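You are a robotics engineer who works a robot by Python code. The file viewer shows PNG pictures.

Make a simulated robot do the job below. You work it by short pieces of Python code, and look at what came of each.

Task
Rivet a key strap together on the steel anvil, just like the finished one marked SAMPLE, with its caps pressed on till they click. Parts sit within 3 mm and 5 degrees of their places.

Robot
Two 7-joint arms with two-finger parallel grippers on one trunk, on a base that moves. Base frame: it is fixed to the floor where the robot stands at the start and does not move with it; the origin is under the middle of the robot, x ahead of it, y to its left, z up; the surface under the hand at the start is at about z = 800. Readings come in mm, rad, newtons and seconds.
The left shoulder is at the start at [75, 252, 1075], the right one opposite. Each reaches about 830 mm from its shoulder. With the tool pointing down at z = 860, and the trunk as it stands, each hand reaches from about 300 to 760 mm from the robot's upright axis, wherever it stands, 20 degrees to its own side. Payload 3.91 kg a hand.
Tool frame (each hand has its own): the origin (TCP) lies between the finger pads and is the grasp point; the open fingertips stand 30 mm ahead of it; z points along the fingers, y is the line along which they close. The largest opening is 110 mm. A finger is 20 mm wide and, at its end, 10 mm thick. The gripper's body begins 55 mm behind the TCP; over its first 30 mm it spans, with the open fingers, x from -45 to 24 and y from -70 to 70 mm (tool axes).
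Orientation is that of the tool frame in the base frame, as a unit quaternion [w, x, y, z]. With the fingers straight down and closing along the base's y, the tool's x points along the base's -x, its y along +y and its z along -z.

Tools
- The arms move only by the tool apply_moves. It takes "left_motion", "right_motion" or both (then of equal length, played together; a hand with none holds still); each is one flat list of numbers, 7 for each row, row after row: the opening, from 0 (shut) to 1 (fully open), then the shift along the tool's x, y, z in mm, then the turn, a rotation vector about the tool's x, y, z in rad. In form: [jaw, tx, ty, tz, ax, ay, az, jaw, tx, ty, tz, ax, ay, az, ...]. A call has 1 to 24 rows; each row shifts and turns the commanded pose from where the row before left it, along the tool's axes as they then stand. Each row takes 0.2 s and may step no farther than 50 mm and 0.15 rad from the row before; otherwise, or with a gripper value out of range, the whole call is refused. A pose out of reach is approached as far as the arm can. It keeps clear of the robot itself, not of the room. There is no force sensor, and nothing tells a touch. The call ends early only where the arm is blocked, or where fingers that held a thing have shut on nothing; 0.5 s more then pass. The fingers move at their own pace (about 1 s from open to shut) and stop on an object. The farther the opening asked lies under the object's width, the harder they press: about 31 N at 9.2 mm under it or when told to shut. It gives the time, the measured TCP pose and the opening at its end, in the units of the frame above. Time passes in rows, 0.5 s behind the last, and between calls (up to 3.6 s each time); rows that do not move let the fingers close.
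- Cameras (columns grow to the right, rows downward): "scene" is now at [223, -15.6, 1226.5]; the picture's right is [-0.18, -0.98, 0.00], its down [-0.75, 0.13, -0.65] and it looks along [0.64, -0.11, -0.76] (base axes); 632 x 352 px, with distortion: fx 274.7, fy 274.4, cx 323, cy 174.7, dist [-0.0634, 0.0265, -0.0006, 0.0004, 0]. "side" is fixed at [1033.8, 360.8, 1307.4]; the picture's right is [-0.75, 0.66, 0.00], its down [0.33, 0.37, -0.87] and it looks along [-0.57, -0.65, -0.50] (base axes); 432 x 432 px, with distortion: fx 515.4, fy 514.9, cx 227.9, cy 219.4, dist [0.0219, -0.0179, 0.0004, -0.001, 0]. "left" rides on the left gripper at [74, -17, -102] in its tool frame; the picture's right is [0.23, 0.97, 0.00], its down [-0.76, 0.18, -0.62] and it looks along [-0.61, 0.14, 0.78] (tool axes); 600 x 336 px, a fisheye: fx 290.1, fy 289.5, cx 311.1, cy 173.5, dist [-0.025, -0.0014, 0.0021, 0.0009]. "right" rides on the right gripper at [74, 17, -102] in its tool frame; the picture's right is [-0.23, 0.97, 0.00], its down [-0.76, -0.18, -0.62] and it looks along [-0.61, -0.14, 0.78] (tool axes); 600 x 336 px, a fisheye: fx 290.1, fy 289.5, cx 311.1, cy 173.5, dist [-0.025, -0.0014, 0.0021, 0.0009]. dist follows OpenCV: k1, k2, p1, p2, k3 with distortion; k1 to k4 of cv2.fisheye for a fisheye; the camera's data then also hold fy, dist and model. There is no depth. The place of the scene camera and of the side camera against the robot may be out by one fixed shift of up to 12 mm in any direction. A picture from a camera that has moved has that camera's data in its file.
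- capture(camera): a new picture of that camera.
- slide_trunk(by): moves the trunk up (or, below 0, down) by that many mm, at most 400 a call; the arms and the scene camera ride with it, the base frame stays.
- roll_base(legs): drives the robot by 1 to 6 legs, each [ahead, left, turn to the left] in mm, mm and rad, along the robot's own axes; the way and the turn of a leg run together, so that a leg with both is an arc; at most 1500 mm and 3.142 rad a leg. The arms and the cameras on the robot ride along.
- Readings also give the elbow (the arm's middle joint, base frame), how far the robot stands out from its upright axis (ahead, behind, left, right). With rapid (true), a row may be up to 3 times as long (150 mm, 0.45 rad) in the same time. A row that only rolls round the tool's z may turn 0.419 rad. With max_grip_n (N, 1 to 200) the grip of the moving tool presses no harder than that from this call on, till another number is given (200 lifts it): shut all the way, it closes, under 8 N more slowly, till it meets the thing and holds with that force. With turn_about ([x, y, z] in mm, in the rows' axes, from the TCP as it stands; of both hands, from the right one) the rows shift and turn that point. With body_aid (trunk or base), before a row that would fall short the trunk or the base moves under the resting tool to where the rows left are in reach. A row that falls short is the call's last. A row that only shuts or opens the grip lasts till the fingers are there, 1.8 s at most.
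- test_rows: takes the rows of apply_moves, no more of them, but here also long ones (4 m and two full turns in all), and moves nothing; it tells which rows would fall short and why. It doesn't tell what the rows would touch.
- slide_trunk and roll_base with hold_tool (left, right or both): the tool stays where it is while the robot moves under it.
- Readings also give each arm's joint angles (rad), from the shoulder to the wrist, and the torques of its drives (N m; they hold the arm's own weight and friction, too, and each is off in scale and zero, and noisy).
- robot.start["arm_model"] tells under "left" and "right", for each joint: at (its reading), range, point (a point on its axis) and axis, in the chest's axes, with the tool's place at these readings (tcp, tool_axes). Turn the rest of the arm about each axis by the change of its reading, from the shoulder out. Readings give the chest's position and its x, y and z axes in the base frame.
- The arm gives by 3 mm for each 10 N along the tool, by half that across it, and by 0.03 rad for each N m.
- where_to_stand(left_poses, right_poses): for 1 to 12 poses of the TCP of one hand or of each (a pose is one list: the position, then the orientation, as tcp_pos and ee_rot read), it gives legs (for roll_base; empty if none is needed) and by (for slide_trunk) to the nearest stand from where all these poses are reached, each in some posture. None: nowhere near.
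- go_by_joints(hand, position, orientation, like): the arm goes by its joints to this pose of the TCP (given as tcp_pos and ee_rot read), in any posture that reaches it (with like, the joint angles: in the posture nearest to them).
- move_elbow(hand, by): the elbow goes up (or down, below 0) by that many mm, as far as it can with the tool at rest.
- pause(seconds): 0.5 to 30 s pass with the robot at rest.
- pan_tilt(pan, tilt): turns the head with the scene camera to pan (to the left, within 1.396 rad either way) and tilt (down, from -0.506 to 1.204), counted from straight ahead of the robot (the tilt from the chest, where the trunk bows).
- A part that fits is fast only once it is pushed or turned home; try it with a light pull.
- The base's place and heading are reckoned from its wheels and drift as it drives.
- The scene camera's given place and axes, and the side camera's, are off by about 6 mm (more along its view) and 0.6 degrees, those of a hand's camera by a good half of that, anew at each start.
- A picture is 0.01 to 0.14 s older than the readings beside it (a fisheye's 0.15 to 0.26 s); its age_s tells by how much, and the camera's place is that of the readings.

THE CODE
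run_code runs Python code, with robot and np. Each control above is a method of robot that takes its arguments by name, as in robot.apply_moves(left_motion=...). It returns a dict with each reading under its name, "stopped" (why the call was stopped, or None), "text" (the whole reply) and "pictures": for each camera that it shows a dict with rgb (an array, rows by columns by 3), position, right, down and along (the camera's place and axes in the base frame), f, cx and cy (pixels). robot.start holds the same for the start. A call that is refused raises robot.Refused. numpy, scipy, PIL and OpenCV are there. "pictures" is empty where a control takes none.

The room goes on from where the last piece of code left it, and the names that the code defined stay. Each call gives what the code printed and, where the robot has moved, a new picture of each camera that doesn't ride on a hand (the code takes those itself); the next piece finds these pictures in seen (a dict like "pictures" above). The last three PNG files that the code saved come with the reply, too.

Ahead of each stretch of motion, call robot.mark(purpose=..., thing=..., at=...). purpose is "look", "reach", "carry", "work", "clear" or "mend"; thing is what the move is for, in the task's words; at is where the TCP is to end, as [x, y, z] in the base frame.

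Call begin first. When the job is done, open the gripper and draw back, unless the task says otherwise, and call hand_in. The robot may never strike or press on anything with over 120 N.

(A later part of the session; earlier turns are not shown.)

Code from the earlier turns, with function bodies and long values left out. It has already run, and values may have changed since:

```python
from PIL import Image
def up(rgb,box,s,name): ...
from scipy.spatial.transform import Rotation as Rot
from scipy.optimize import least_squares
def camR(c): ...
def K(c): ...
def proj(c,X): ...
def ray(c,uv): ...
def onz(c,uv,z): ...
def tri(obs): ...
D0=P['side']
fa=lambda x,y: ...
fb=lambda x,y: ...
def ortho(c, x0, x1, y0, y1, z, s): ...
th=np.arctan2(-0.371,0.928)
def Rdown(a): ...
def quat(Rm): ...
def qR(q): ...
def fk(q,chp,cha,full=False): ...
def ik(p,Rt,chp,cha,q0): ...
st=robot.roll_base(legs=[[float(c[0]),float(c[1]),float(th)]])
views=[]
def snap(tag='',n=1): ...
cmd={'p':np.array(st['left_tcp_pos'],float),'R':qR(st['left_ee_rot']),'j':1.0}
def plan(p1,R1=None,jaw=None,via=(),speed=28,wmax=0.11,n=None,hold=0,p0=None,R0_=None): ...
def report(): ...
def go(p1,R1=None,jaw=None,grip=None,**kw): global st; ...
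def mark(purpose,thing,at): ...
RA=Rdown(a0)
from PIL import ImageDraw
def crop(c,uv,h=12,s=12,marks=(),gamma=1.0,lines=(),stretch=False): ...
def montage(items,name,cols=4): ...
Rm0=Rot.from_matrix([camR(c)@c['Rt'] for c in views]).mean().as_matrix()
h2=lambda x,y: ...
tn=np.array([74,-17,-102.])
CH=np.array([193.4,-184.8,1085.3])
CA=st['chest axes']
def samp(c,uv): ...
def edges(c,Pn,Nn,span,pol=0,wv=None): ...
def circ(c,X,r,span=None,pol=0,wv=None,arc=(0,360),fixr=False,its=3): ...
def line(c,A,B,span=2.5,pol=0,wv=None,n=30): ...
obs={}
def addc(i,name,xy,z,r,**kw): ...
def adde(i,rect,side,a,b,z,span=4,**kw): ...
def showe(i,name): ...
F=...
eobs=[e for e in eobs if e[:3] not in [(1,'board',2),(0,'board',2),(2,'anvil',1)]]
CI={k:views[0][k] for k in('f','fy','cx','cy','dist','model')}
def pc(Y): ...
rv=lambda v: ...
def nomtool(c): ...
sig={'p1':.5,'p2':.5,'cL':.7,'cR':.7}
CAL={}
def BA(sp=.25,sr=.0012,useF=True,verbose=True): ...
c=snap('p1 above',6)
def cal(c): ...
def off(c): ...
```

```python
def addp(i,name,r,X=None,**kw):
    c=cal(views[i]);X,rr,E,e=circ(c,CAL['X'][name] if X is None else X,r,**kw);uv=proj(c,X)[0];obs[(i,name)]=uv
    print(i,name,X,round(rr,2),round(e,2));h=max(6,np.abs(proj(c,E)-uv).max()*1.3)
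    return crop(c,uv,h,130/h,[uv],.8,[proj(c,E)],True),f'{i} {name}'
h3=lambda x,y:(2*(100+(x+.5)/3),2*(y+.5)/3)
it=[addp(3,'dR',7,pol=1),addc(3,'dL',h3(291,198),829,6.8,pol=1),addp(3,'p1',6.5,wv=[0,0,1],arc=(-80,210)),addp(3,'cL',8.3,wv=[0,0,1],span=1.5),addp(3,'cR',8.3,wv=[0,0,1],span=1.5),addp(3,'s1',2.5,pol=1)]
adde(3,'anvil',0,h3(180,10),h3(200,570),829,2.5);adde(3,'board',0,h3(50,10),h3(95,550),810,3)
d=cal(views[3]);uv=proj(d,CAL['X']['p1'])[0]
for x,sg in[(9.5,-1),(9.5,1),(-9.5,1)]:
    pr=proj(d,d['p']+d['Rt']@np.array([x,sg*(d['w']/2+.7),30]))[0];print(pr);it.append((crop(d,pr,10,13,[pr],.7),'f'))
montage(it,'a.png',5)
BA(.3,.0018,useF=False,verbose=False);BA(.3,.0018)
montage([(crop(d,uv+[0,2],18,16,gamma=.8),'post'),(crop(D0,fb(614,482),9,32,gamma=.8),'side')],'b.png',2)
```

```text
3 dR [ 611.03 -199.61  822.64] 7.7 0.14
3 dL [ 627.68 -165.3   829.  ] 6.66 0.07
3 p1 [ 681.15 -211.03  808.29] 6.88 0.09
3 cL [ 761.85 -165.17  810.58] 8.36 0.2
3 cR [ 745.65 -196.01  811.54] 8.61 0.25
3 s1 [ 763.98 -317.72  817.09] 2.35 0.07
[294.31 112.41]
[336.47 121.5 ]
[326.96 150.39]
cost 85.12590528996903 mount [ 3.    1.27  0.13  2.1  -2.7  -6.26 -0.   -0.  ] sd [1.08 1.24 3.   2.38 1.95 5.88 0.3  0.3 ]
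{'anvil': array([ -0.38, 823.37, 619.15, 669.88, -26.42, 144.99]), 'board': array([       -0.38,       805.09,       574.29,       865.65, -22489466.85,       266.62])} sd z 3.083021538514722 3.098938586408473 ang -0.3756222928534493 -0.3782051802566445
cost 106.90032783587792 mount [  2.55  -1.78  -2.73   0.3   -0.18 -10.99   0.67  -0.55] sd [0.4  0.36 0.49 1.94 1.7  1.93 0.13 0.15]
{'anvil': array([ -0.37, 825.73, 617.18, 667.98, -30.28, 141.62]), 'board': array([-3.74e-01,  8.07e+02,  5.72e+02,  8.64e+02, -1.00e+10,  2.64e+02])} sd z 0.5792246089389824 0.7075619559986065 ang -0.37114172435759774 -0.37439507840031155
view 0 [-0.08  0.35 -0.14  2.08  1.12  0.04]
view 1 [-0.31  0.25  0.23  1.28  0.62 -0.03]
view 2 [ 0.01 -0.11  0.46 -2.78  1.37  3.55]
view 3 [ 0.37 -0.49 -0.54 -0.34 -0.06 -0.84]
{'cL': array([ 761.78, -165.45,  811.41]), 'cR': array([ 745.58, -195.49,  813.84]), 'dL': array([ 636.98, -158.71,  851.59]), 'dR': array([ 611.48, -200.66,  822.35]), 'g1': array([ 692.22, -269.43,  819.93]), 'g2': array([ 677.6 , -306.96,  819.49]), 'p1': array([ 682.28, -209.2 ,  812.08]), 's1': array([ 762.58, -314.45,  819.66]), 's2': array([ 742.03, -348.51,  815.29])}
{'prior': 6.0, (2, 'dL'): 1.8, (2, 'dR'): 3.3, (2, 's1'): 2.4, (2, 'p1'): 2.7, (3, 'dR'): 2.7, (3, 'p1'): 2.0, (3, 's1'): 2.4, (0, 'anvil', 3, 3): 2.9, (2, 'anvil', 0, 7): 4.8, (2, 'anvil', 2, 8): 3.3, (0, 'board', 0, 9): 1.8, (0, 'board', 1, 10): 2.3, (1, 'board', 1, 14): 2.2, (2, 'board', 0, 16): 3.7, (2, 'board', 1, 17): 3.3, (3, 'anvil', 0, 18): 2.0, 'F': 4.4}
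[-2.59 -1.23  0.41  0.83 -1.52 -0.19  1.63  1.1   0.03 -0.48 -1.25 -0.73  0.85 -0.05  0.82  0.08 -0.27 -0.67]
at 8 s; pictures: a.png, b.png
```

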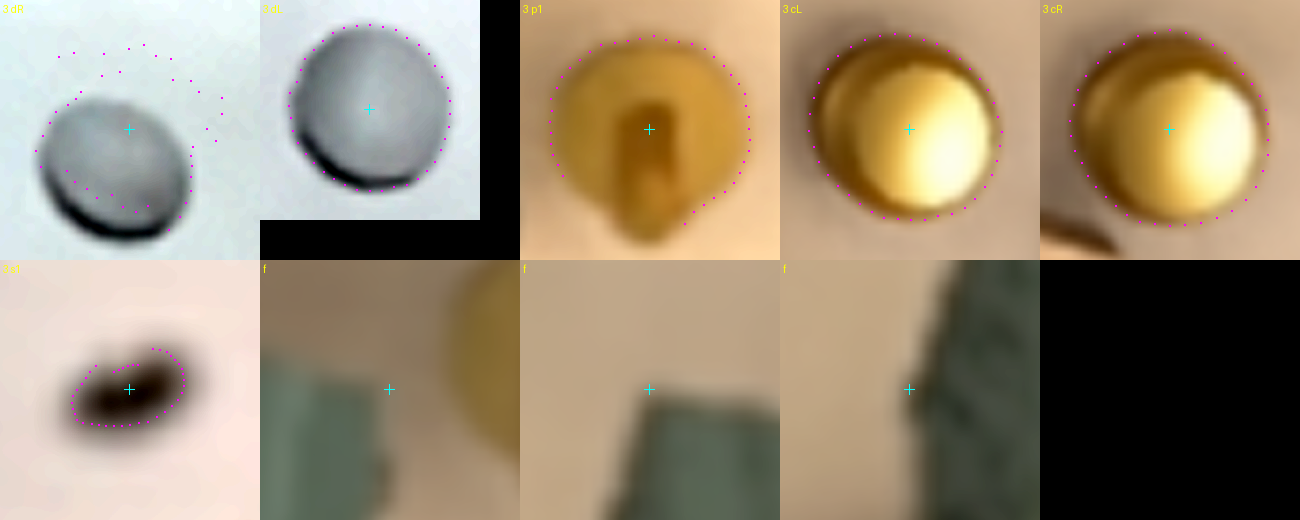

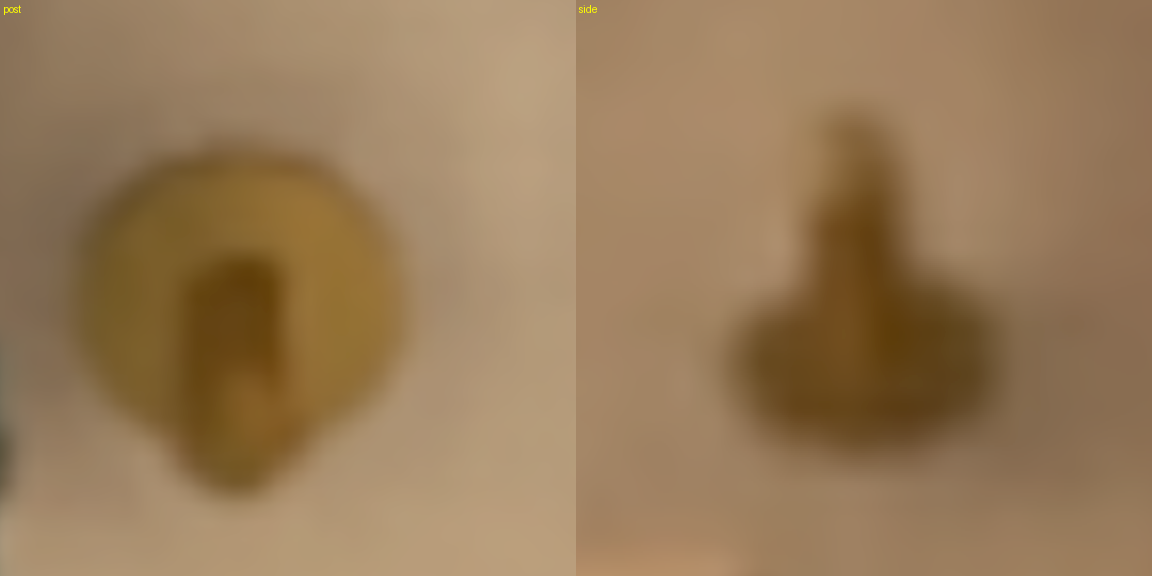

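```python
it=[addc(3,'dR',h3(284,380),829,6.8,pol=1)]
F+= [(21.3,10,-1,[293.6,112.5]),(21.3,10,1,[336.3,121.6]),(21.3,-10,1,[327.0,150.8])]
for sp,sr in[(.3,.0018),(.6,.004),(.2,.006)]:
    BA(sp,sr,useF=False);BA(sp,sr);print()
montage(it,'a.png',1)
```

```text
3 dR [ 613.24 -201.29  829.  ] 6.63 0.05
cost 71.48554231868033 mount [ 1.04  0.48  0.69  2.77  2.02 -6.    0.   -0.  ] sd [1.05 1.23 2.99 2.36 1.89 5.88 0.3  0.3 ]
{'anvil': array([ -0.38, 823.26, 618.83, 669.25, -25.51, 145.5 ]), 'board': array([      -0.38,      804.39,      573.95,      864.27, 10552018.44,      266.38])} sd z 3.079538549061302 3.0962768709056756 ang -0.37889946137529146 -0.37999252260966365
view 0 [ 0.07  0.09 -0.23  0.72  1.03 -2.13]
view 1 [-0.25 -0.08  0.07 -0.13  1.35 -1.01]
view 2 [-0.42 -0.24  0.96 -1.94  1.63  8.75]
view 3 [ 0.6   0.23 -0.8   0.45 -1.95 -5.22]
{'cL': array([ 762.26, -166.86,  809.68]), 'cR': array([ 746.56, -197.07,  810.38]), 'dL': array([ 631.1 , -163.15,  831.24]), 'dR': array([ 613.24, -201.38,  824.02]), 'g1': array([ 692.71, -270.54,  817.41]), 'g2': array([ 678.08, -307.92,  816.79]), 'p1': array([ 683.28, -210.42,  808.57]), 's1': array([ 762.94, -316.11,  815.7 ]), 's2': array([ 742.22, -349.87,  812.03])}
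{'prior': 8.1, (2, 'dR'): 2.0, (0, 'anvil', 3, 3): 2.9, (2, 'anvil', 0, 7): 2.8, (2, 'anvil', 2, 8): 2.4, (0, 'board', 1, 10): 2.4, (1, 'board', 1, 14): 2.2, (2, 'board', 0, 16): 2.4, (2, 'board', 1, 17): 2.7}
cost 90.43528096647081 mount [ 2.41 -1.47 -2.97  1.29  1.67 -9.    0.72 -0.55] sd [0.36 0.34 0.43 1.9  1.61 1.89 0.1  0.14]
{'anvil': array([ -0.38, 825.82, 617.16, 667.82, -27.28, 144.54]), 'board': array([      -0.38,      807.1 ,      572.23,      863.78, 11163741.08,      266.15])} sd z 0.5406928488928103 0.6713447392610884 ang -0.37616153011860437 -0.3772083062854253
view 0 [ 0.01  0.32 -0.14  2.26  0.53 -1.09]
view 1 [-0.16 -0.03  0.17  0.03  0.83 -0.79]
view 2 [-0.48 -0.35  0.97 -2.22  2.18  8.83]
view 3 [ 0.62  0.06 -0.99  0.51 -1.68 -5.31]
{'cL': array([ 761.74, -165.25,  811.88]), 'cR': array([ 745.99, -195.71,  812.69]), 'dL': array([ 629.57, -161.86,  833.53]), 'dR': array([ 611.73, -200.43,  826.34]), 'g1': array([ 691.93, -269.77,  819.84]), 'g2': array([ 677.32, -307.35,  819.32]), 'p1': array([ 682.3 , -209.34,  810.83]), 's1': array([ 762.73, -315.26,  818.41]), 's2': array([ 741.77, -349.17,  814.77])}
{'prior': 9.1, (2, 'dR'): 2.0, (0, 'anvil', 3, 3): 2.9, (2, 'anvil', 0, 7): 2.7, (2, 'anvil', 2, 8): 2.5, (0, 'board', 1, 10): 2.3, (1, 'board', 1, 14): 2.2, (2, 'board', 0, 16): 2.5, (2, 'board', 1, 17): 2.6, 'F': 4.5}
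[-2.87 -0.72  0.42  0.58 -1.31 -0.22  1.16  1.39 -0.05 -0.58 -1.12 -0.72  0.31  0.1   0.71  0.09 -0.16 -0.64  1.52 -0.43  0.34 -0.31 -0.17 -0.45]

cost 38.198006364356225 mount [ 1.26  0.73  0.2   2.32  2.39 -2.96 -0.   -0.  ] sd [1.4  1.36 3.   3.19 2.59 6.24 0.3  0.3 ]
{'anvil': array([ -0.38, 823.58, 618.78, 669.19, -22.39, 148.69]), 'board': array([      -0.38,      804.83,      573.94,      864.33, -5527554.53,      268.92])} sd z 3.1994069657273743 3.232358260903811 ang -0.3835008308564558 -0.3834658617163458
view 0 [ 0.04  0.16 -0.32  0.73  1.11 -3.81]
view 1 [-0.34 -0.21  0.1  -0.58  1.32 -1.26]
view 2 [-0.71 -0.18  1.16 -1.77 -0.24 12.69]
view 3 [ 1.    0.23 -0.94  1.28  0.18 -6.79]
{'cL': array([ 762.66, -166.86,  810.14]), 'cR': array([ 747.11, -197.29,  810.09]), 'dL': array([ 629.08, -163.95,  825.85]), 'dR': array([ 613.28, -201.24,  823.85]), 'g1': array([ 692.85, -270.84,  817.23]), 'g2': array([ 678.14, -308.3 ,  816.59]), 'p1': array([ 683.56, -210.49,  808.35]), 's1': array([ 763.29, -316.88,  815.24]), 's2': array([ 742.15, -350.52,  811.86])}
{'prior': 5.2, (0, 'anvil', 3, 3): 2.9, (2, 'anvil', 2, 8): 2.5, (0, 'board', 1, 10): 2.3, (1, 'board', 1, 14): 2.2, (2, 'board', 1, 17): 2.3}
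cost 53.9811168251113 mount [ 2.44 -0.81 -3.35  4.83  3.12 -6.29  0.74 -0.49] sd [0.43 0.48 0.48 2.73 2.46 2.21 0.1  0.14]
{'anvil': array([ -0.38, 825.96, 616.79, 667.44, -25.16, 146.61]), 'board': array([      -0.38,      807.56,      571.81,      862.91, 10246159.74,      267.21])} sd z 0.7823230609479692 0.9753915923714797 ang -0.379535602550904 -0.3795223601176259
view 0 [-0.04  0.61 -0.09  4.73 -0.37 -2.48]
view 1 [-0.09 -0.18  0.29 -0.06 -0.36 -0.45]
view 2 [-0.74 -0.43  1.07 -2.48  0.26 13.2 ]
view 3 [ 0.87 -0.   -1.27  1.09  0.72 -6.64]
{'cL': array([ 761.7 , -165.18,  811.9 ]), 'cR': array([ 746.14, -195.85,  811.9 ]), 'dL': array([ 627.13, -162.78,  827.88]), 'dR': array([ 611.43, -200.38,  826.04]), 'g1': array([ 691.77, -270.05,  819.2 ]), 'g2': array([ 677.1 , -307.73,  818.63]), 'p1': array([ 682.2 , -209.41,  810.23]), 's1': array([ 762.79, -315.94,  817.14]), 's2': array([ 741.47, -349.77,  814.  ])}
{'prior': 6.4, (0, 'anvil', 3, 3): 2.9, (2, 'anvil', 2, 8): 2.5, (0, 'board', 1, 10): 2.2, (1, 'board', 1, 14): 2.2, (2, 'board', 1, 17): 2.3, 'F': 4.1}
[-2.4  -0.38  0.57  0.38 -1.14 -0.12  1.19  1.54 -0.09 -0.72 -1.06 -0.61  0.15  0.15  0.65 -0.   -0.1  -0.51  1.32 -0.42  0.28 -0.38 -0.1  -0.32]

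cost 50.51192496416435 mount [-1.82  0.81  1.27  6.99  6.3  -3.53  0.   -0.  ] sd [1.18 1.23 2.98 3.68 3.18 5.95 0.3  0.3 ]
{'anvil': array([ -0.38, 823.87, 618.41, 668.52, -26.2 , 143.83]), 'board': array([       -0.38,       805.12,       573.5 ,       860.74, -14135366.39,       263.58])} sd z 3.0903707487469307 3.1208937674690826 ang -0.3801422299021963 -0.3816236477237096
view 0 [ 0.02  0.03 -0.07  4.45  5.53 -2.66]
view 1 [-0.07 -0.03 -0.02  0.84  5.39  0.16]
view 2 [-0.28  0.    0.45 -7.54  6.5  12.43]
view 3 [ 0.33 -0.01 -0.36  5.01 -2.85 -7.44]
{'cL': array([ 759.47, -168.38,  812.02]), 'cR': array([ 744.61, -198.75,  810.38]), 'dL': array([ 629.37, -165.14,  830.29]), 'dR': array([ 612.01, -202.89,  824.16]), 'g1': array([ 691.03, -271.85,  816.94]), 'g2': array([ 676.46, -309.08,  816.34]), 'p1': array([ 681.67, -211.96,  808.48]), 's1': array([ 760.77, -317.43,  814.59]), 's2': array([ 740.36, -351.08,  810.49])}
{'prior': 5.3, (0, 'anvil', 3, 3): 3.0, (2, 'anvil', 0, 7): 2.8, (2, 'anvil', 2, 8): 2.5, (0, 'board', 1, 10): 2.5, (0, 'board', 3, 11): 1.9, (1, 'board', 1, 14): 2.2, (2, 'board', 0, 16): 2.1, (2, 'board', 1, 17): 2.4, (3, 'board', 0, 19): 2.0}
cost 70.97980186704869 mount [ 1.96 -0.34 -3.37  7.44  5.73 -5.38  0.68 -0.53] sd [0.5  0.53 0.5  3.05 3.09 2.25 0.1  0.14]
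{'anvil': array([ -0.38, 826.14, 616.34, 666.94, -26.81, 144.79]), 'board': array([     -0.38,     808.05,     571.34,     861.03, 8629460.79,     265.21])} sd z 0.540184508423997 0.7998923571561954 ang -0.3770112542843554 -0.3778913542327178
view 0 [ 0.05  0.12 -0.07  8.05 -1.31 -0.12]
view 1 [-0.03 -0.09  0.12 -0.67  0.23  1.89]
view 2 [-0.32  0.01  0.52 -7.89  7.16 12.7 ]
view 3 [ 0.3  -0.04 -0.57  7.1  -3.03 -7.89]
{'cL': array([ 760.64, -164.88,  813.69]), 'cR': array([ 745.51, -195.65,  812.34]), 'dL': array([ 628.71, -161.75,  832.78]), 'dR': array([ 610.96, -200.23,  826.12]), 'g1': array([ 691.24, -269.75,  818.97]), 'g2': array([ 676.57, -307.38,  818.54]), 'p1': array([ 681.71, -209.28,  810.13]), 's1': array([ 761.94, -315.38,  817.08]), 's2': array([ 741.06, -349.36,  813.29])}
{'prior': 6.8, (0, 'anvil', 3, 3): 2.9, (2, 'anvil', 0, 7): 3.0, (2, 'anvil', 2, 8): 2.5, (0, 'board', 1, 10): 2.2, (0, 'board', 3, 11): 1.9, (1, 'board', 1, 14): 2.2, (2, 'board', 0, 16): 2.6, (2, 'board', 1, 17): 2.4, (3, 'board', 0, 19): 1.8, 'F': 4.0}
[-2.45 -0.53  0.89  0.53 -0.64 -0.07  1.16  1.44 -0.12 -0.71 -0.91 -0.61  0.2   0.09  0.41 -0.06 -0.15 -0.54  1.4  -0.46 -0.01 -0.46 -0.2  -0.36]
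at 8 s; pictures: a.png
```

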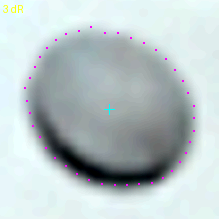

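```python
import inspect
onplane={'dL':('anvil',0),'dR':('anvil',0)}
def BA(sp=.8,sr=(5,5,10),useF=True,verbose=True):
    vs=sorted({k[0] for k in obs}|{e[0] for e in eobs});names=sorted({n for _,n in obs if sum(k[1]==n for k in obs)>1 or n in onplane})
    X0=[CAL['X'][n] if n in CAL['X'] else [onz(cal(views[i]),uv,815) for (i,m),uv in obs.items() if m==n][-1] for n in names]
    x0=np.r_[np.zeros(8),np.zeros(6*len(vs)),np.ravel(X0),[th,826,617,667,-25,146],[th,808,572,863,-200,267]]
    er=[ray(CI,e[3]) for e in eobs];NT={i:nomtool(views[i]) for i in vs}
    ok=[k for k in obs if k[1] in names];oi=np.array([vs.index(k[0]) for k in ok]);on=np.array([names.index(k[1]) for k in ok]);ouv=np.array([obs[k] for k in ok]);osg=np.array([sig.get(k[1],.2) for k in ok])
    def un(x):
        Rm=Rm0@rv(x[3:6]/1000).T;tm=tn+x[:3];T={};D=x[8:8+6*len(vs)].reshape(-1,6);RR=rv(D[:,3:]/1000)
        for k,i in enumerate(vs):
            p=NT[i][0]+D[k,:3];Rt=RR[k]@NT[i][1];T[i]=(p+Rt@tm,Rm@Rt.T,p,Rt)
        o=8+6*len(vs);return Rm,tm,T,dict(zip(names,x[o:o+3*len(names)].reshape(-1,3))),{'anvil':x[-12:-6],'board':x[-6:]}
    def f(x,split=False):
        Rm,tm,T,X,rc=un(x);r={}
        r['prior']=np.r_[x[:3]/3,x[3:6]/7,(x[6]-.7)/.5,(x[7]+.5)/.3,(x[-2]+200)/50,(x[8:8+6*len(vs)].reshape(-1,6)/([sp]*3+list(sr))).ravel()]
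        r['plane']=np.array([(X[n][2]-rc[v[0]][1]-v[1])/(v[2] if len(v)>2 else .1) for n,v in onplane.items() if n in X])
        C=np.array([T[i][0] for i in vs])[oi];Rc=np.array([T[i][1] for i in vs])[oi];XX=np.array([X[n] for n in names])[on]
        z=(pc(np.einsum('nij,nj->ni',Rc,XX-C))-ouv)/osg[:,None]
        if split: r.update(zip(ok,z))
        else: r['pts']=(np.sign(z)*np.sqrt(np.log1p((z/2.5)**2))*2.5).ravel()
        for k,(e,d) in enumerate(zip(eobs,er)):
            C,Rc=T[e[0]][:2];q=rc[e[1]];n=np.array([np.cos(q[0]),np.sin(q[0]),0])
            if e[2]>1:n=np.array([-n[1],n[0],0])
            a=q[2+e[2]]-C@n;b=q[1]-C[2];N=(n*b-np.array([0,0,a]))/np.hypot(a,b);z=d@(Rc@N)*290
            r[(e[0],e[1],e[2],k)]=np.sign(z)*np.sqrt(np.log1p((z/.5)**2))*.5/(.3*np.sqrt(len(z)/3))
        if useF:
            Fa=np.array([[w,xx,sg,*uv] for w,xx,sg,uv in F]);Y=np.c_[Fa[:,1]*(1+x[7]/10),Fa[:,2]*(Fa[:,0]/2+x[6]),30+0*Fa[:,0]]
            r['F']=((pc((Y-tm)@Rm.T)-Fa[:,3:])/np.c_[.45+0*Fa[:,0],np.where(Fa[:,1]>0,.35,1.2)]).ravel()
        return r if split else np.concatenate(list(r.values()))
    s=least_squares(f,x0,x_scale='jac',max_nfev=30);Rm,tm,T,X,rc=un(s.x);sd=np.sqrt(np.diag(np.linalg.pinv(s.jac.T@s.jac)))
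    CAL.update(Rm=Rm,tm=tm,T=T,X=X,rc=rc)
    print('cost',s.cost,'mount',s.x[:8],'sd',sd[:8]);print({k:v for k,v in rc.items()},'sd z',sd[-11],sd[-5],'ang',s.x[-12],s.x[-6])
    if verbose:
        for k,i in enumerate(vs):print('view',i,s.x[8+6*k:14+6*k])
        print({k:v for k,v in X.items() if k[0]!='_'})
        print({k:round(float(np.sqrt((v**2).sum())),1) for k,v in f(s.x,True).items() if (v**2).sum()>6})
def withpose(c,p,Rt):
    Rc=CAL['Rm']@Rt.T;d=dict(c);d.update(position=p+Rt@CAL['tm'],right=Rc[0],down=Rc[1],along=Rc[2],p=p,Rt=Rt);return d
def VW(i):
    c=views[i];samp(c,np.zeros((1,2)))
    return withpose(c,*CAL['T'][i][2:]) if i in CAL['T'] else cal(c)
BA()
d=VW(3);zb=CAL['rc']['board'][1];p1=onz(d,obs[(3,'p1')],zb+1.5);print(p1,d['p'],d['p']-cmd['p'],np.linalg.norm(CAL['X']['dL']-CAL['X']['dR']))
tgt=np.r_[p1[:2],zb+2+6.5+30]-RA[:,0]*5.5
tip=d['p']+d['Rt'][:,2]*30+[0,0,30]
go(cmd['p']+tgt-tip,RA,14,speed=12)
c=snap('p1 around',6);off(c);up(c['rgb'],(200,40,420,200),5,'a.png')
```

```text
cost 30.246341100728266 mount [ 2.53 -0.85 -3.52  4.75  2.93 -6.55  0.8  -0.52] sd [0.52 0.57 0.61 3.18 2.92 2.4  0.13 0.15]
{'anvil': array([ -0.38, 826.09, 616.88, 667.52, -26.6 , 145.17]), 'board': array([  -0.38,  807.73,  571.92,  863.08, -200.  ,  265.52])} sd z 0.9902303047019092 1.222423786554818 ang -0.3774548261728753 -0.37711296588839005
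view 0 [-0.01  0.59 -0.07  4.08 -0.67 -1.08]
view 1 [-0.08 -0.22  0.27 -0.26 -0.64  1.57]
view 2 [-0.89 -0.39  1.1  -2.13 -0.57 16.23]
view 3 [ 0.97  0.02 -1.3   1.64  1.51 -5.26]
{'cL': array([ 761.57, -164.87,  812.2 ]), 'cR': array([ 746.16, -195.63,  811.98]), 'dL': array([ 626.22, -163.2 ,  826.09]), 'dR': array([ 611.37, -200.49,  826.09]), 'g1': array([ 691.92, -270.  ,  819.27]), 'g2': array([ 677.36, -307.75,  818.67]), 'p1': array([ 682.23, -209.35,  810.27]), 's1': array([ 763.13, -315.81,  817.12]), 's2': array([ 741.86, -349.69,  814.04])}
{'prior': 4.0, 'F': 3.3}
[ 682.11 -209.82  809.23] [ 683.75 -208.65  870.11] [ 0.15  2.05 -1.89] 40.13815216778201
t 8.9 stopped None tcp [ 678.9 -216.7  846.2] meas-cmd [-0.97  0.23 -1.91] rot err mrad [-2.78  0.53  0.5 ] w 13.1
   q [2.047, 0.606, -1.585, 1.74, 1.501, -1.524, -0.435] tau [18.09, 0.94, 7.12, 0.09, 0.05, -0.25, 0.12] chest [193.7, -185.1, 1085.0] elbow [631.2, 90.1, 1051.0]
view 4 p1 around [ 678.9 -216.7  846.2] [ 690.6 -140.4  949.9] 13.1
tool [ 679.13 -215.71  848.08] tool-cmd [-0.74  1.23 -0.03] tip-cmd [-0.69  1.14 -0.03] rot [-2.74 -1.86  0.3 ]
  fk-cmd [ 0.19  0.95 -0.36] [-2.15 -1.82  1.25]
at 9 s; pictures: scene, side, a.png
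```

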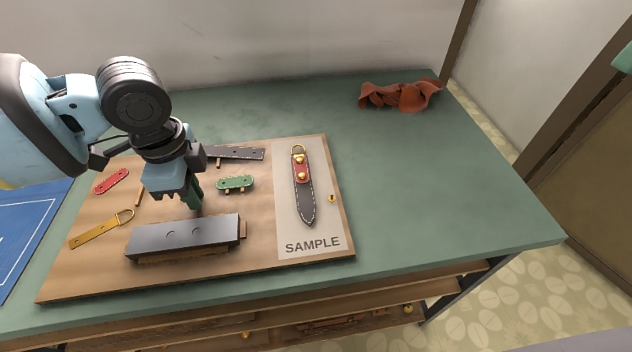

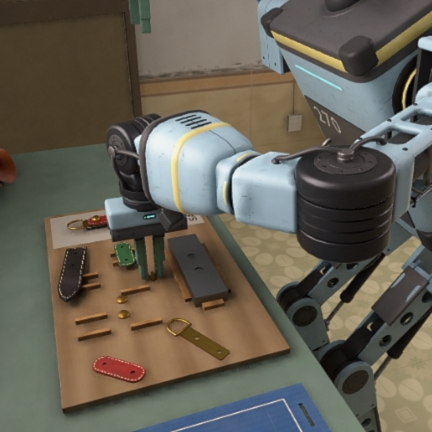

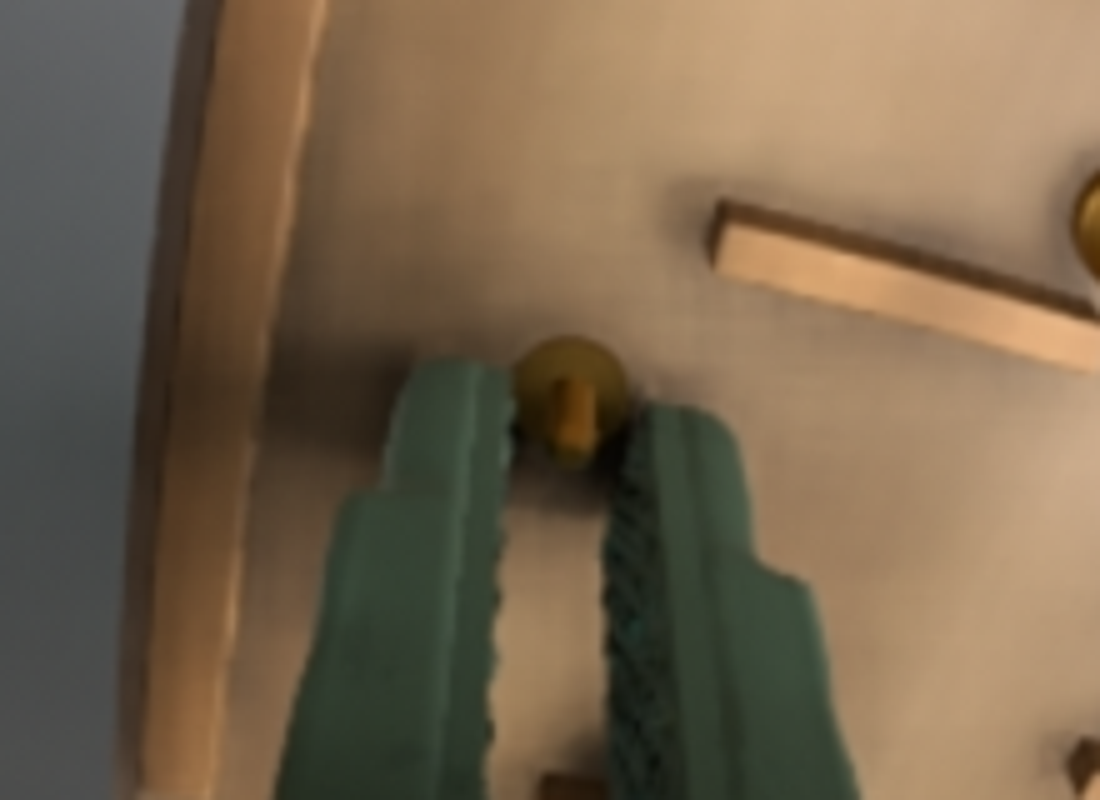

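```python
def RP(rect,u,v,dz=0):
    q=CAL['rc'][rect];return np.array([u*np.cos(q[0])-v*np.sin(q[0]),u*np.sin(q[0])+v*np.cos(q[0]),q[1]+dz])
def addr(i,rect,side,a,b,span=2,**kw):
    q=CAL['rc'][rect];c=VW(i)
    A,B=(RP(rect,q[2+side],a),RP(rect,q[2+side],b)) if side<2 else (RP(rect,a,q[2+side]),RP(rect,b,q[2+side]))
    A2,B2,E=line(c,A,B,span,**kw);px=proj(c,E);px=px[(px[:,1]>2)];eobs.append((i,rect,side,px));print('edge',i,rect,side,A2-A,B2-B,len(px))
it=[addp(4,'dR',6.9,pol=1),addp(4,'dL',6.9,pol=1),addp(4,'p1',6.5,X=p1,wv=[0,0,1],arc=(-30,160)),addp(4,'cL',8.3,wv=[0,0,1],span=2),addp(4,'cR',8.3,wv=[0,0,1],span=2)]
addr(4,'anvil',0,5,118);addr(4,'board',0,0,110,3)
montage(it,'a.png',5);showe(4,'b.png')
BA();d=VW(4);zb=CAL['rc']['board'][1];X=onz(d,obs[(4,'p1')],zb+1.5);print(d['Rt'].T@(X-d['p']),d['p']-cmd['p'])
```

```text
4 dR [ 608.66 -202.89  826.09] 7.06 0.05
4 dL [ 623.73 -164.68  826.09] 7.1 0.04
4 p1 [ 681.01 -211.56  809.23] 6.5 0.07
4 cL [ 761.47 -165.91  812.2 ] 8.56 0.28
4 cR [ 745.85 -197.21  811.98] 8.51 0.17
edge 4 anvil 0 [-1.98  0.78  0.  ] [-2.19  0.87  0.  ] 27
edge 4 board 0 [-2.36  0.93  0.  ] [-2.6   1.03  0.  ] 29
cost 35.17139637440521 mount [ 2.44 -0.89 -3.43  4.45  3.09 -6.64  0.78 -0.53] sd [0.5  0.55 0.6  3.09 2.74 2.38 0.13 0.15]
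{'anvil': array([ -0.38, 827.38, 616.93, 667.36, -26.66, 144.46]), 'board': array([  -0.38,  808.9 ,  572.11,  862.29, -200.  ,  264.36])} sd z 0.8648373124478641 1.0663428508832693 ang -0.377215263112671 -0.3766500279962401
view 0 [ 0.22  0.73 -0.2   3.97 -1.11 -0.88]
view 1 [-0.16 -0.39  0.53 -0.38 -0.41  2.03]
view 2 [-1.28 -0.64  1.63 -2.54 -0.04 16.84]
view 3 [ 0.57 -0.24 -0.57  1.18  1.99 -4.53]
view 4 [ 0.65  0.54 -1.39  0.92 -1.44 -3.47]
{'cL': array([ 760.65, -164.97,  814.09]), 'cR': array([ 745.49, -195.68,  813.4 ]), 'dL': array([ 626.06, -163.42,  827.38]), 'dR': array([ 611.27, -200.62,  827.38]), 'g1': array([ 691.56, -269.84,  820.48]), 'g2': array([ 677.07, -307.47,  819.88]), 'p1': array([ 681.9 , -209.4 ,  811.28]), 's1': array([ 762.56, -315.47,  818.31]), 's2': array([ 741.39, -349.25,  815.19])}
{'prior': 4.7, 'F': 3.4}
[ 5.88 -0.21 36.29] [-0.09  1.77 -1.42]
at 9 s; pictures: a.png, b.png
```

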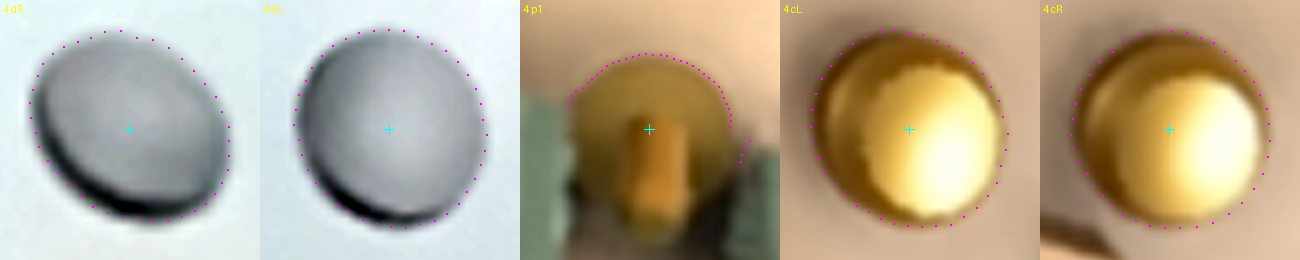

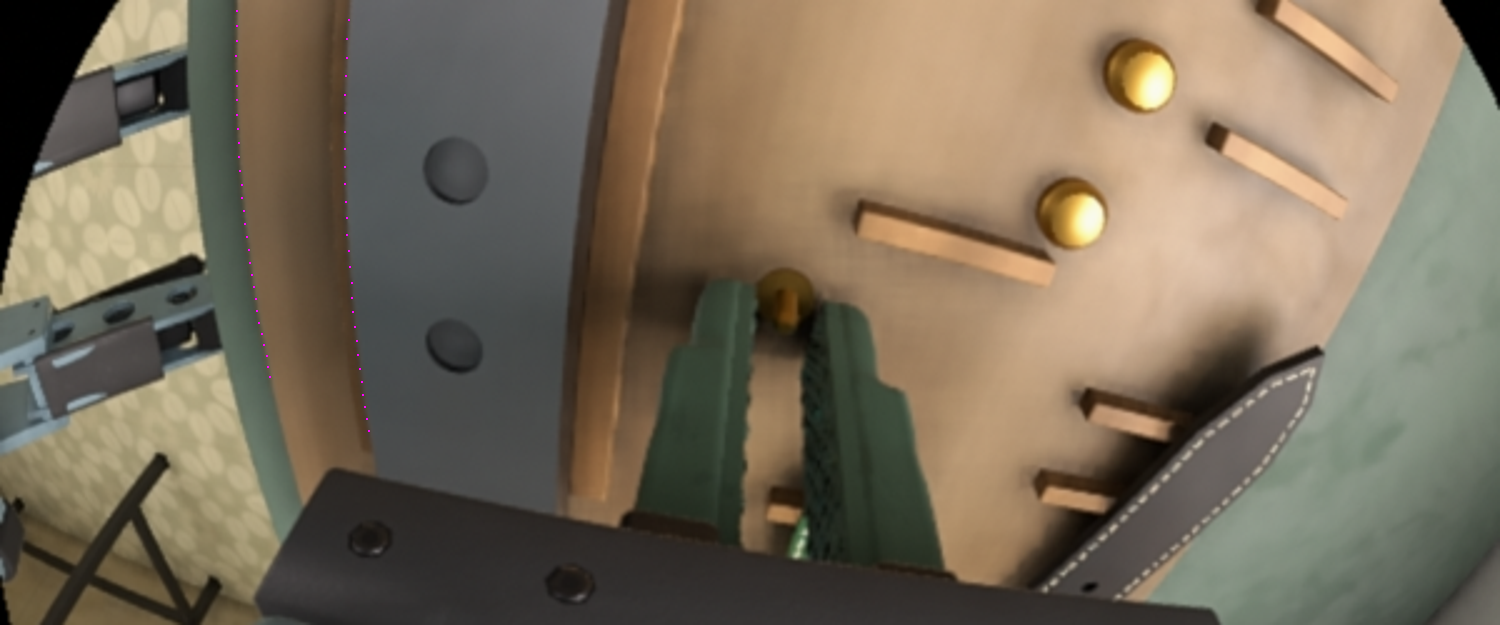

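```python
def jaw(w,grip=None,rows=1):
    global st
    a={} if grip is None else {'max_grip_n':grip}
    st=robot.apply_moves(left_motion=[w/110.,0,0,0,0,0,0]*rows,**a);cmd['j']=w/110.;report()
jaw(0,15)
c=snap('p1 gripped',6);off(c);up(c['rgb'],(260,80,370,170),10,'a.png')
```

```text
t 9.9 stopped None tcp [ 678.9 -216.7  846.2] meas-cmd [-0.97  0.23 -1.91] rot err mrad [-2.78  0.53  0.5 ] w 3.5
   q [2.047, 0.606, -1.585, 1.74, 1.501, -1.524, -0.435] tau [18.61, 0.96, 6.65, 0.13, 0.1, -0.29, 0.2] chest [193.7, -185.1, 1085.0] elbow [631.2, 90.1, 1051.0]
view 5 p1 gripped [ 678.9 -216.7  846.2] [ 690.6 -140.4  949.8] 3.5
tool [ 679.13 -215.71  847.99] tool-cmd [-0.74  1.22 -0.13] tip-cmd [-0.69  1.14 -0.13] rot [-2.81 -1.88  0.27]
  fk-cmd [ 0.19  0.95 -0.36] [-2.15 -1.82  1.25]
at 10 s; pictures: scene, side, a.png
```

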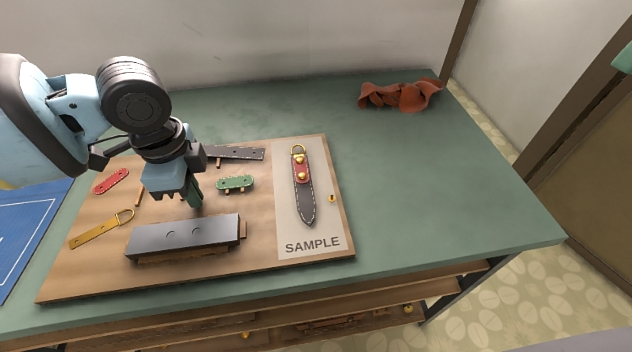

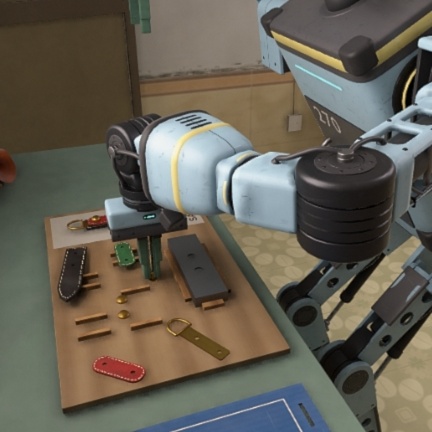

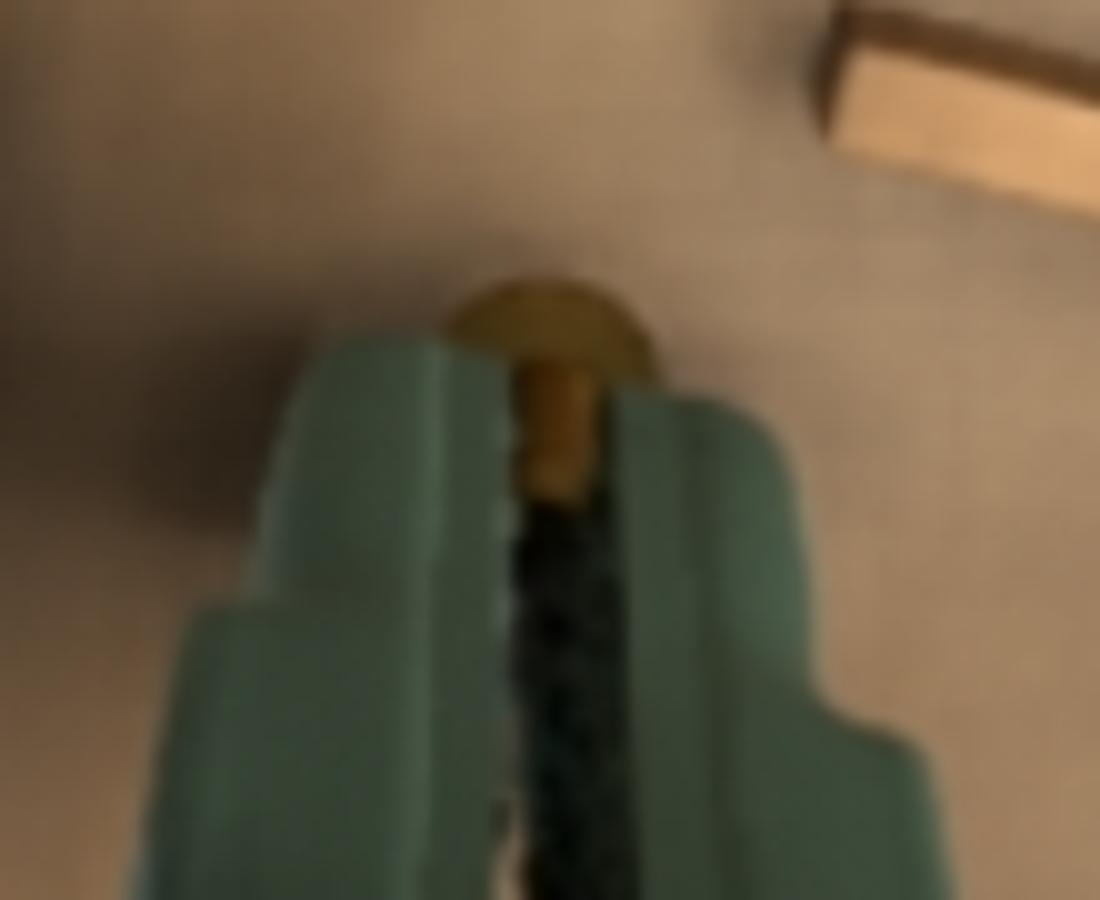

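```python
d5=withpose(views[5],*CAL['T'][4][2:]);X,r,E,e=circ(d5,X,6.5,span=1.5,wv=[0,0,1],arc=(0,130),fixr=True);hp=d5['Rt'].T@(X-d5['p']);print(hp,e)
za=CAL['rc']['anvil'][1];bias=d5['p']-cmd['p']
tgt=CAL['X']['dR']+[0,0,1.5+7]-RA@hp-bias
mark('carry','rivet post',tgt-[0,0,8])
go(tgt,via=[cmd['p']+[0,0,45],tgt+[0,0,18]],speed=22)
c=snap('p1 hover',6);d=off(c);up(c['rgb'],(100,0,550,230),3,'a.png');up(c['rgb'],(260,80,370,170),8,'b.png')
```

```text
[ 5.5   0.07 36.29] 0.04580234260059468
t 11.8 stopped None tcp [ 607.2 -205.5  873.3] meas-cmd [-2.06  1.97 -0.3 ] rot err mrad [-2.78  0.53  0.5 ] w 3.6
   q [2.079, 0.648, -1.562, 2.012, 1.532, -1.569, -0.206] tau [16.49, 0.1, 6.42, -0.77, -0.01, -0.19, 0.23] chest [193.1, -184.5, 1085.1] elbow [631.4, 102.5, 1063.2]
view 6 p1 hover [ 607.2 -205.5  873.3] [ 618.4 -129.4  974.8] 3.6
tool [ 606.85 -204.36  872.74] tool-cmd [-2.41  3.11 -0.86] tip-cmd [-2.4   3.13 -0.86] rot [ 0.78 -0.2   1.54]
  fk-cmd [-0.79  2.01 -1.03] [-1.96 -2.66  2.41]
at 12 s; pictures: scene, side, a.png, b.png
```

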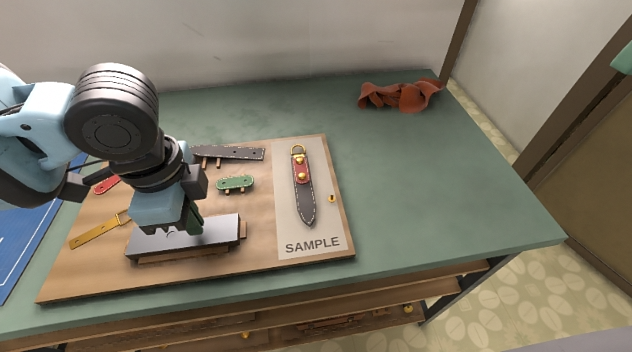

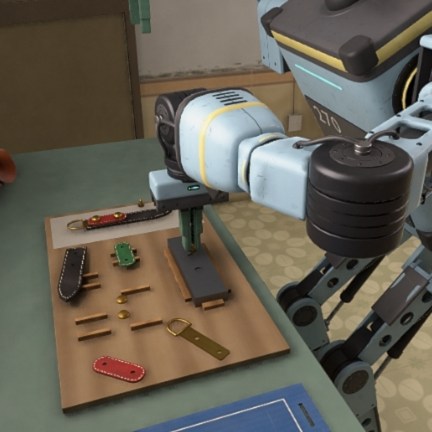

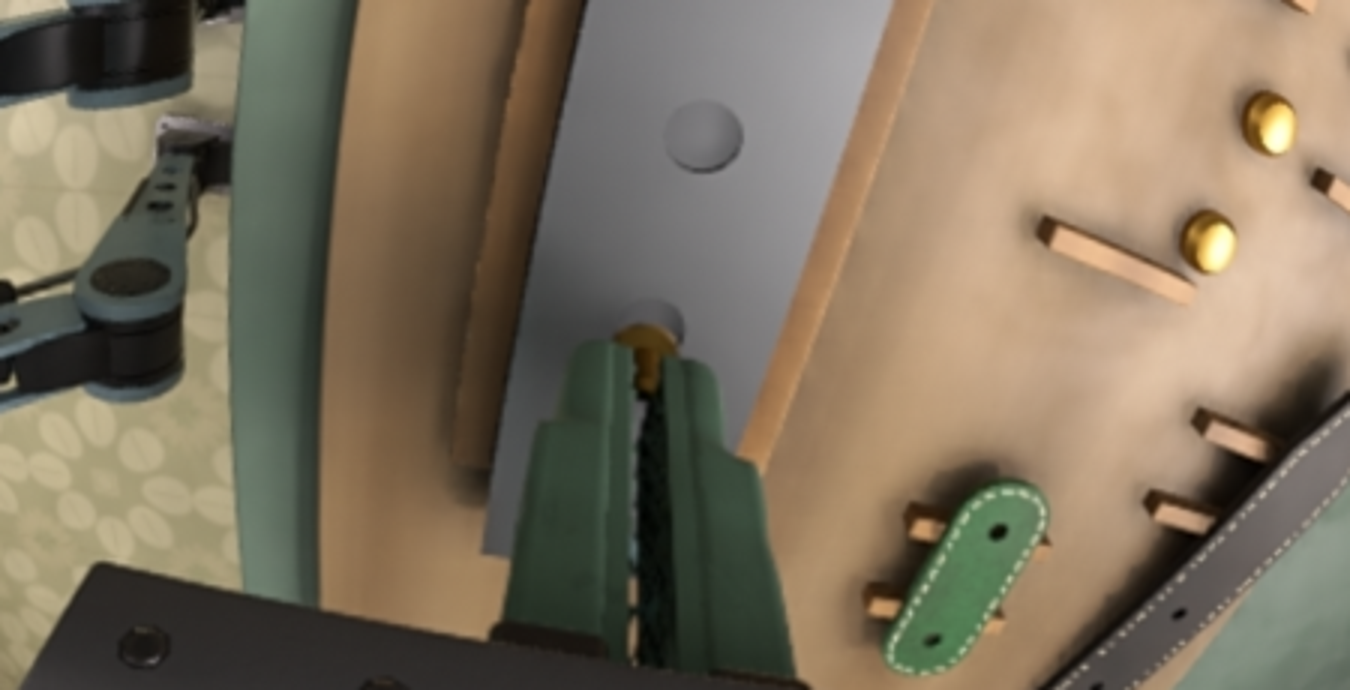

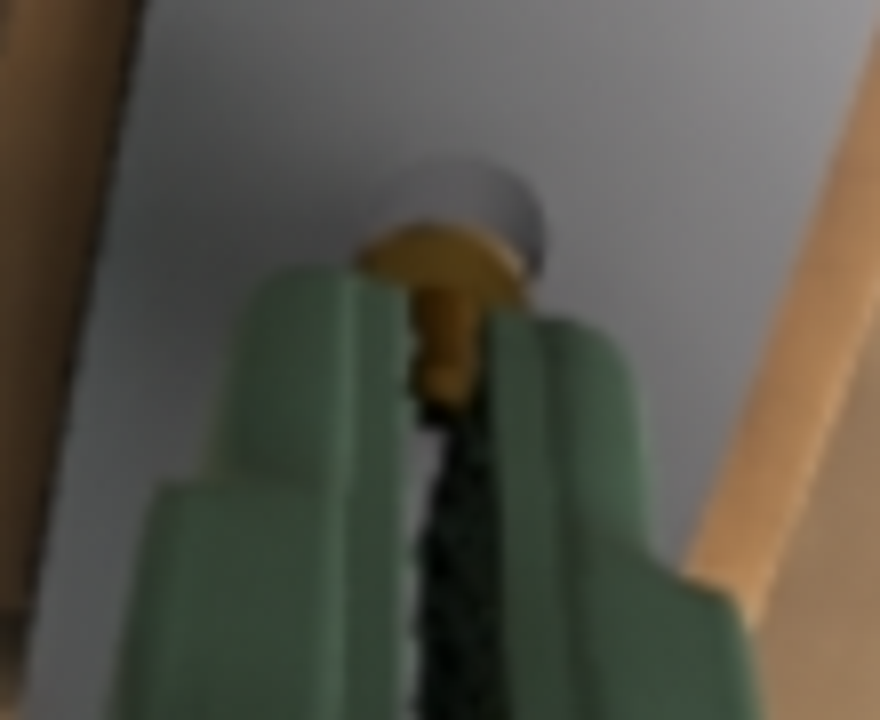

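```python
it=[addp(6,'dL',7,span=2.5),addp(6,'g1',2.5,pol=1,span=2.5),addp(6,'g2',2.5,pol=1,span=2.5),addp(6,'cL',8.3,wv=[0,0,1],span=2.5),addp(6,'cR',8.3,wv=[0,0,1],span=2.5),addc(6,'s1',h3(1179,613),818,2.5,pol=1)]
addr(6,'anvil',0,-20,115,2.5);addr(6,'anvil',1,15,115,2.5);addr(6,'board',0,-40,110,3)
BA();d=VW(6)
def held(d,hp,r,**kw):
    X,rr,E,e=circ(d,d['p']+d['Rt']@hp,r,**kw);h=d['Rt'].T@(X-d['p']);print('held',h,'world',X,round(rr,2),round(e,2));uv=proj(d,X)[0];hh=max(7,r*3)
    return h,X,(crop(d,uv,hh,130/hh,[uv],.8,[proj(d,E)],True),'held')
h_,X,im=held(d,hp,6.5,span=1.2,wv=[-1,0,1],arc=(0,130),fixr=True);it.append(im)
Xd,rr,E,e=circ(d,CAL['X']['dR'],7.05,span=1.2,arc=(-20,100),fixr=True,pol=1);print('dimple',Xd,CAL['X']['dR'])
montage(it,'a.png',4);showe(6,'b.png')
```

```text
6 dL [ 624.86 -162.06  827.38] 6.9 0.03
6 g1 [ 693.98 -271.42  820.48] 3.83 0.0
6 g2 [ 676.3  -309.06  819.88] 2.32 0.02
6 cL [ 757.61 -163.46  814.09] 7.53 0.12
6 cR [ 743.27 -194.21  813.4 ] 7.59 0.12
6 s1 [ 756.57 -312.42  818.  ] 2.12 0.2
edge 6 anvil 0 [-0.61  0.24  0.  ] [-1.04  0.41  0.  ] 26
edge 6 anvil 1 [-1.9   0.75  0.  ] [-1.97  0.78  0.  ] 29
edge 6 board 0 [ 0.15 -0.06  0.  ] [-0.57  0.23  0.  ] 25
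cost 96.1122412548864 mount [ 2.16 -0.72 -3.75  5.39  5.82 -5.99  0.8  -0.51] sd [0.49 0.53 0.59 2.96 2.61 2.33 0.13 0.15]
{'anvil': array([ -0.38, 826.85, 616.67, 666.9 , -26.43, 145.04]), 'board': array([  -0.38,  808.45,  571.8 ,  862.33, -200.  ,  265.65])} sd z 0.8173080982114793 1.0114689629652307 ang -0.3776571916031692 -0.3780678198871943
view 0 [ 0.11  0.79 -0.01  3.89 -2.58 -1.34]
view 1 [-0.5  -0.22  0.43 -2.91 -2.04  1.39]
view 2 [-1.43 -0.33  1.4  -6.85 -0.08 14.72]
view 3 [ 0.37 -0.06 -0.94 -0.25  0.76 -6.49]
view 4 [ 0.53  0.86 -1.79 -1.59 -2.06 -4.1 ]
view 6 [ 0.91 -1.03  0.9  14.62  0.95 -0.1 ]
{'cL': array([ 761.2 , -164.99,  812.59]), 'cR': array([ 745.63, -195.67,  812.57]), 'dL': array([ 625.91, -163.05,  826.84]), 'dR': array([ 611.05, -200.36,  826.84]), 'g1': array([ 691.22, -269.78,  820.71]), 'g2': array([ 676.62, -307.37,  820.19]), 'p1': array([ 681.78, -209.34,  810.61]), 's1': array([ 762.29, -315.99,  817.56]), 's2': array([ 741.12, -349.45,  814.83])}
{'prior': 6.3, (6, 'g1'): 19.5, (6, 's1'): 20.3, (6, 'board', 0, 24): 2.5, 'F': 3.2}
held [ 5.4   0.35 36.29] world [ 610.06 -199.95  837.43] 6.5 0.11
dimple [ 611.02 -199.7   826.84] [ 611.05 -200.36  826.84]
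at 12 s; pictures: a.png, b.png
```

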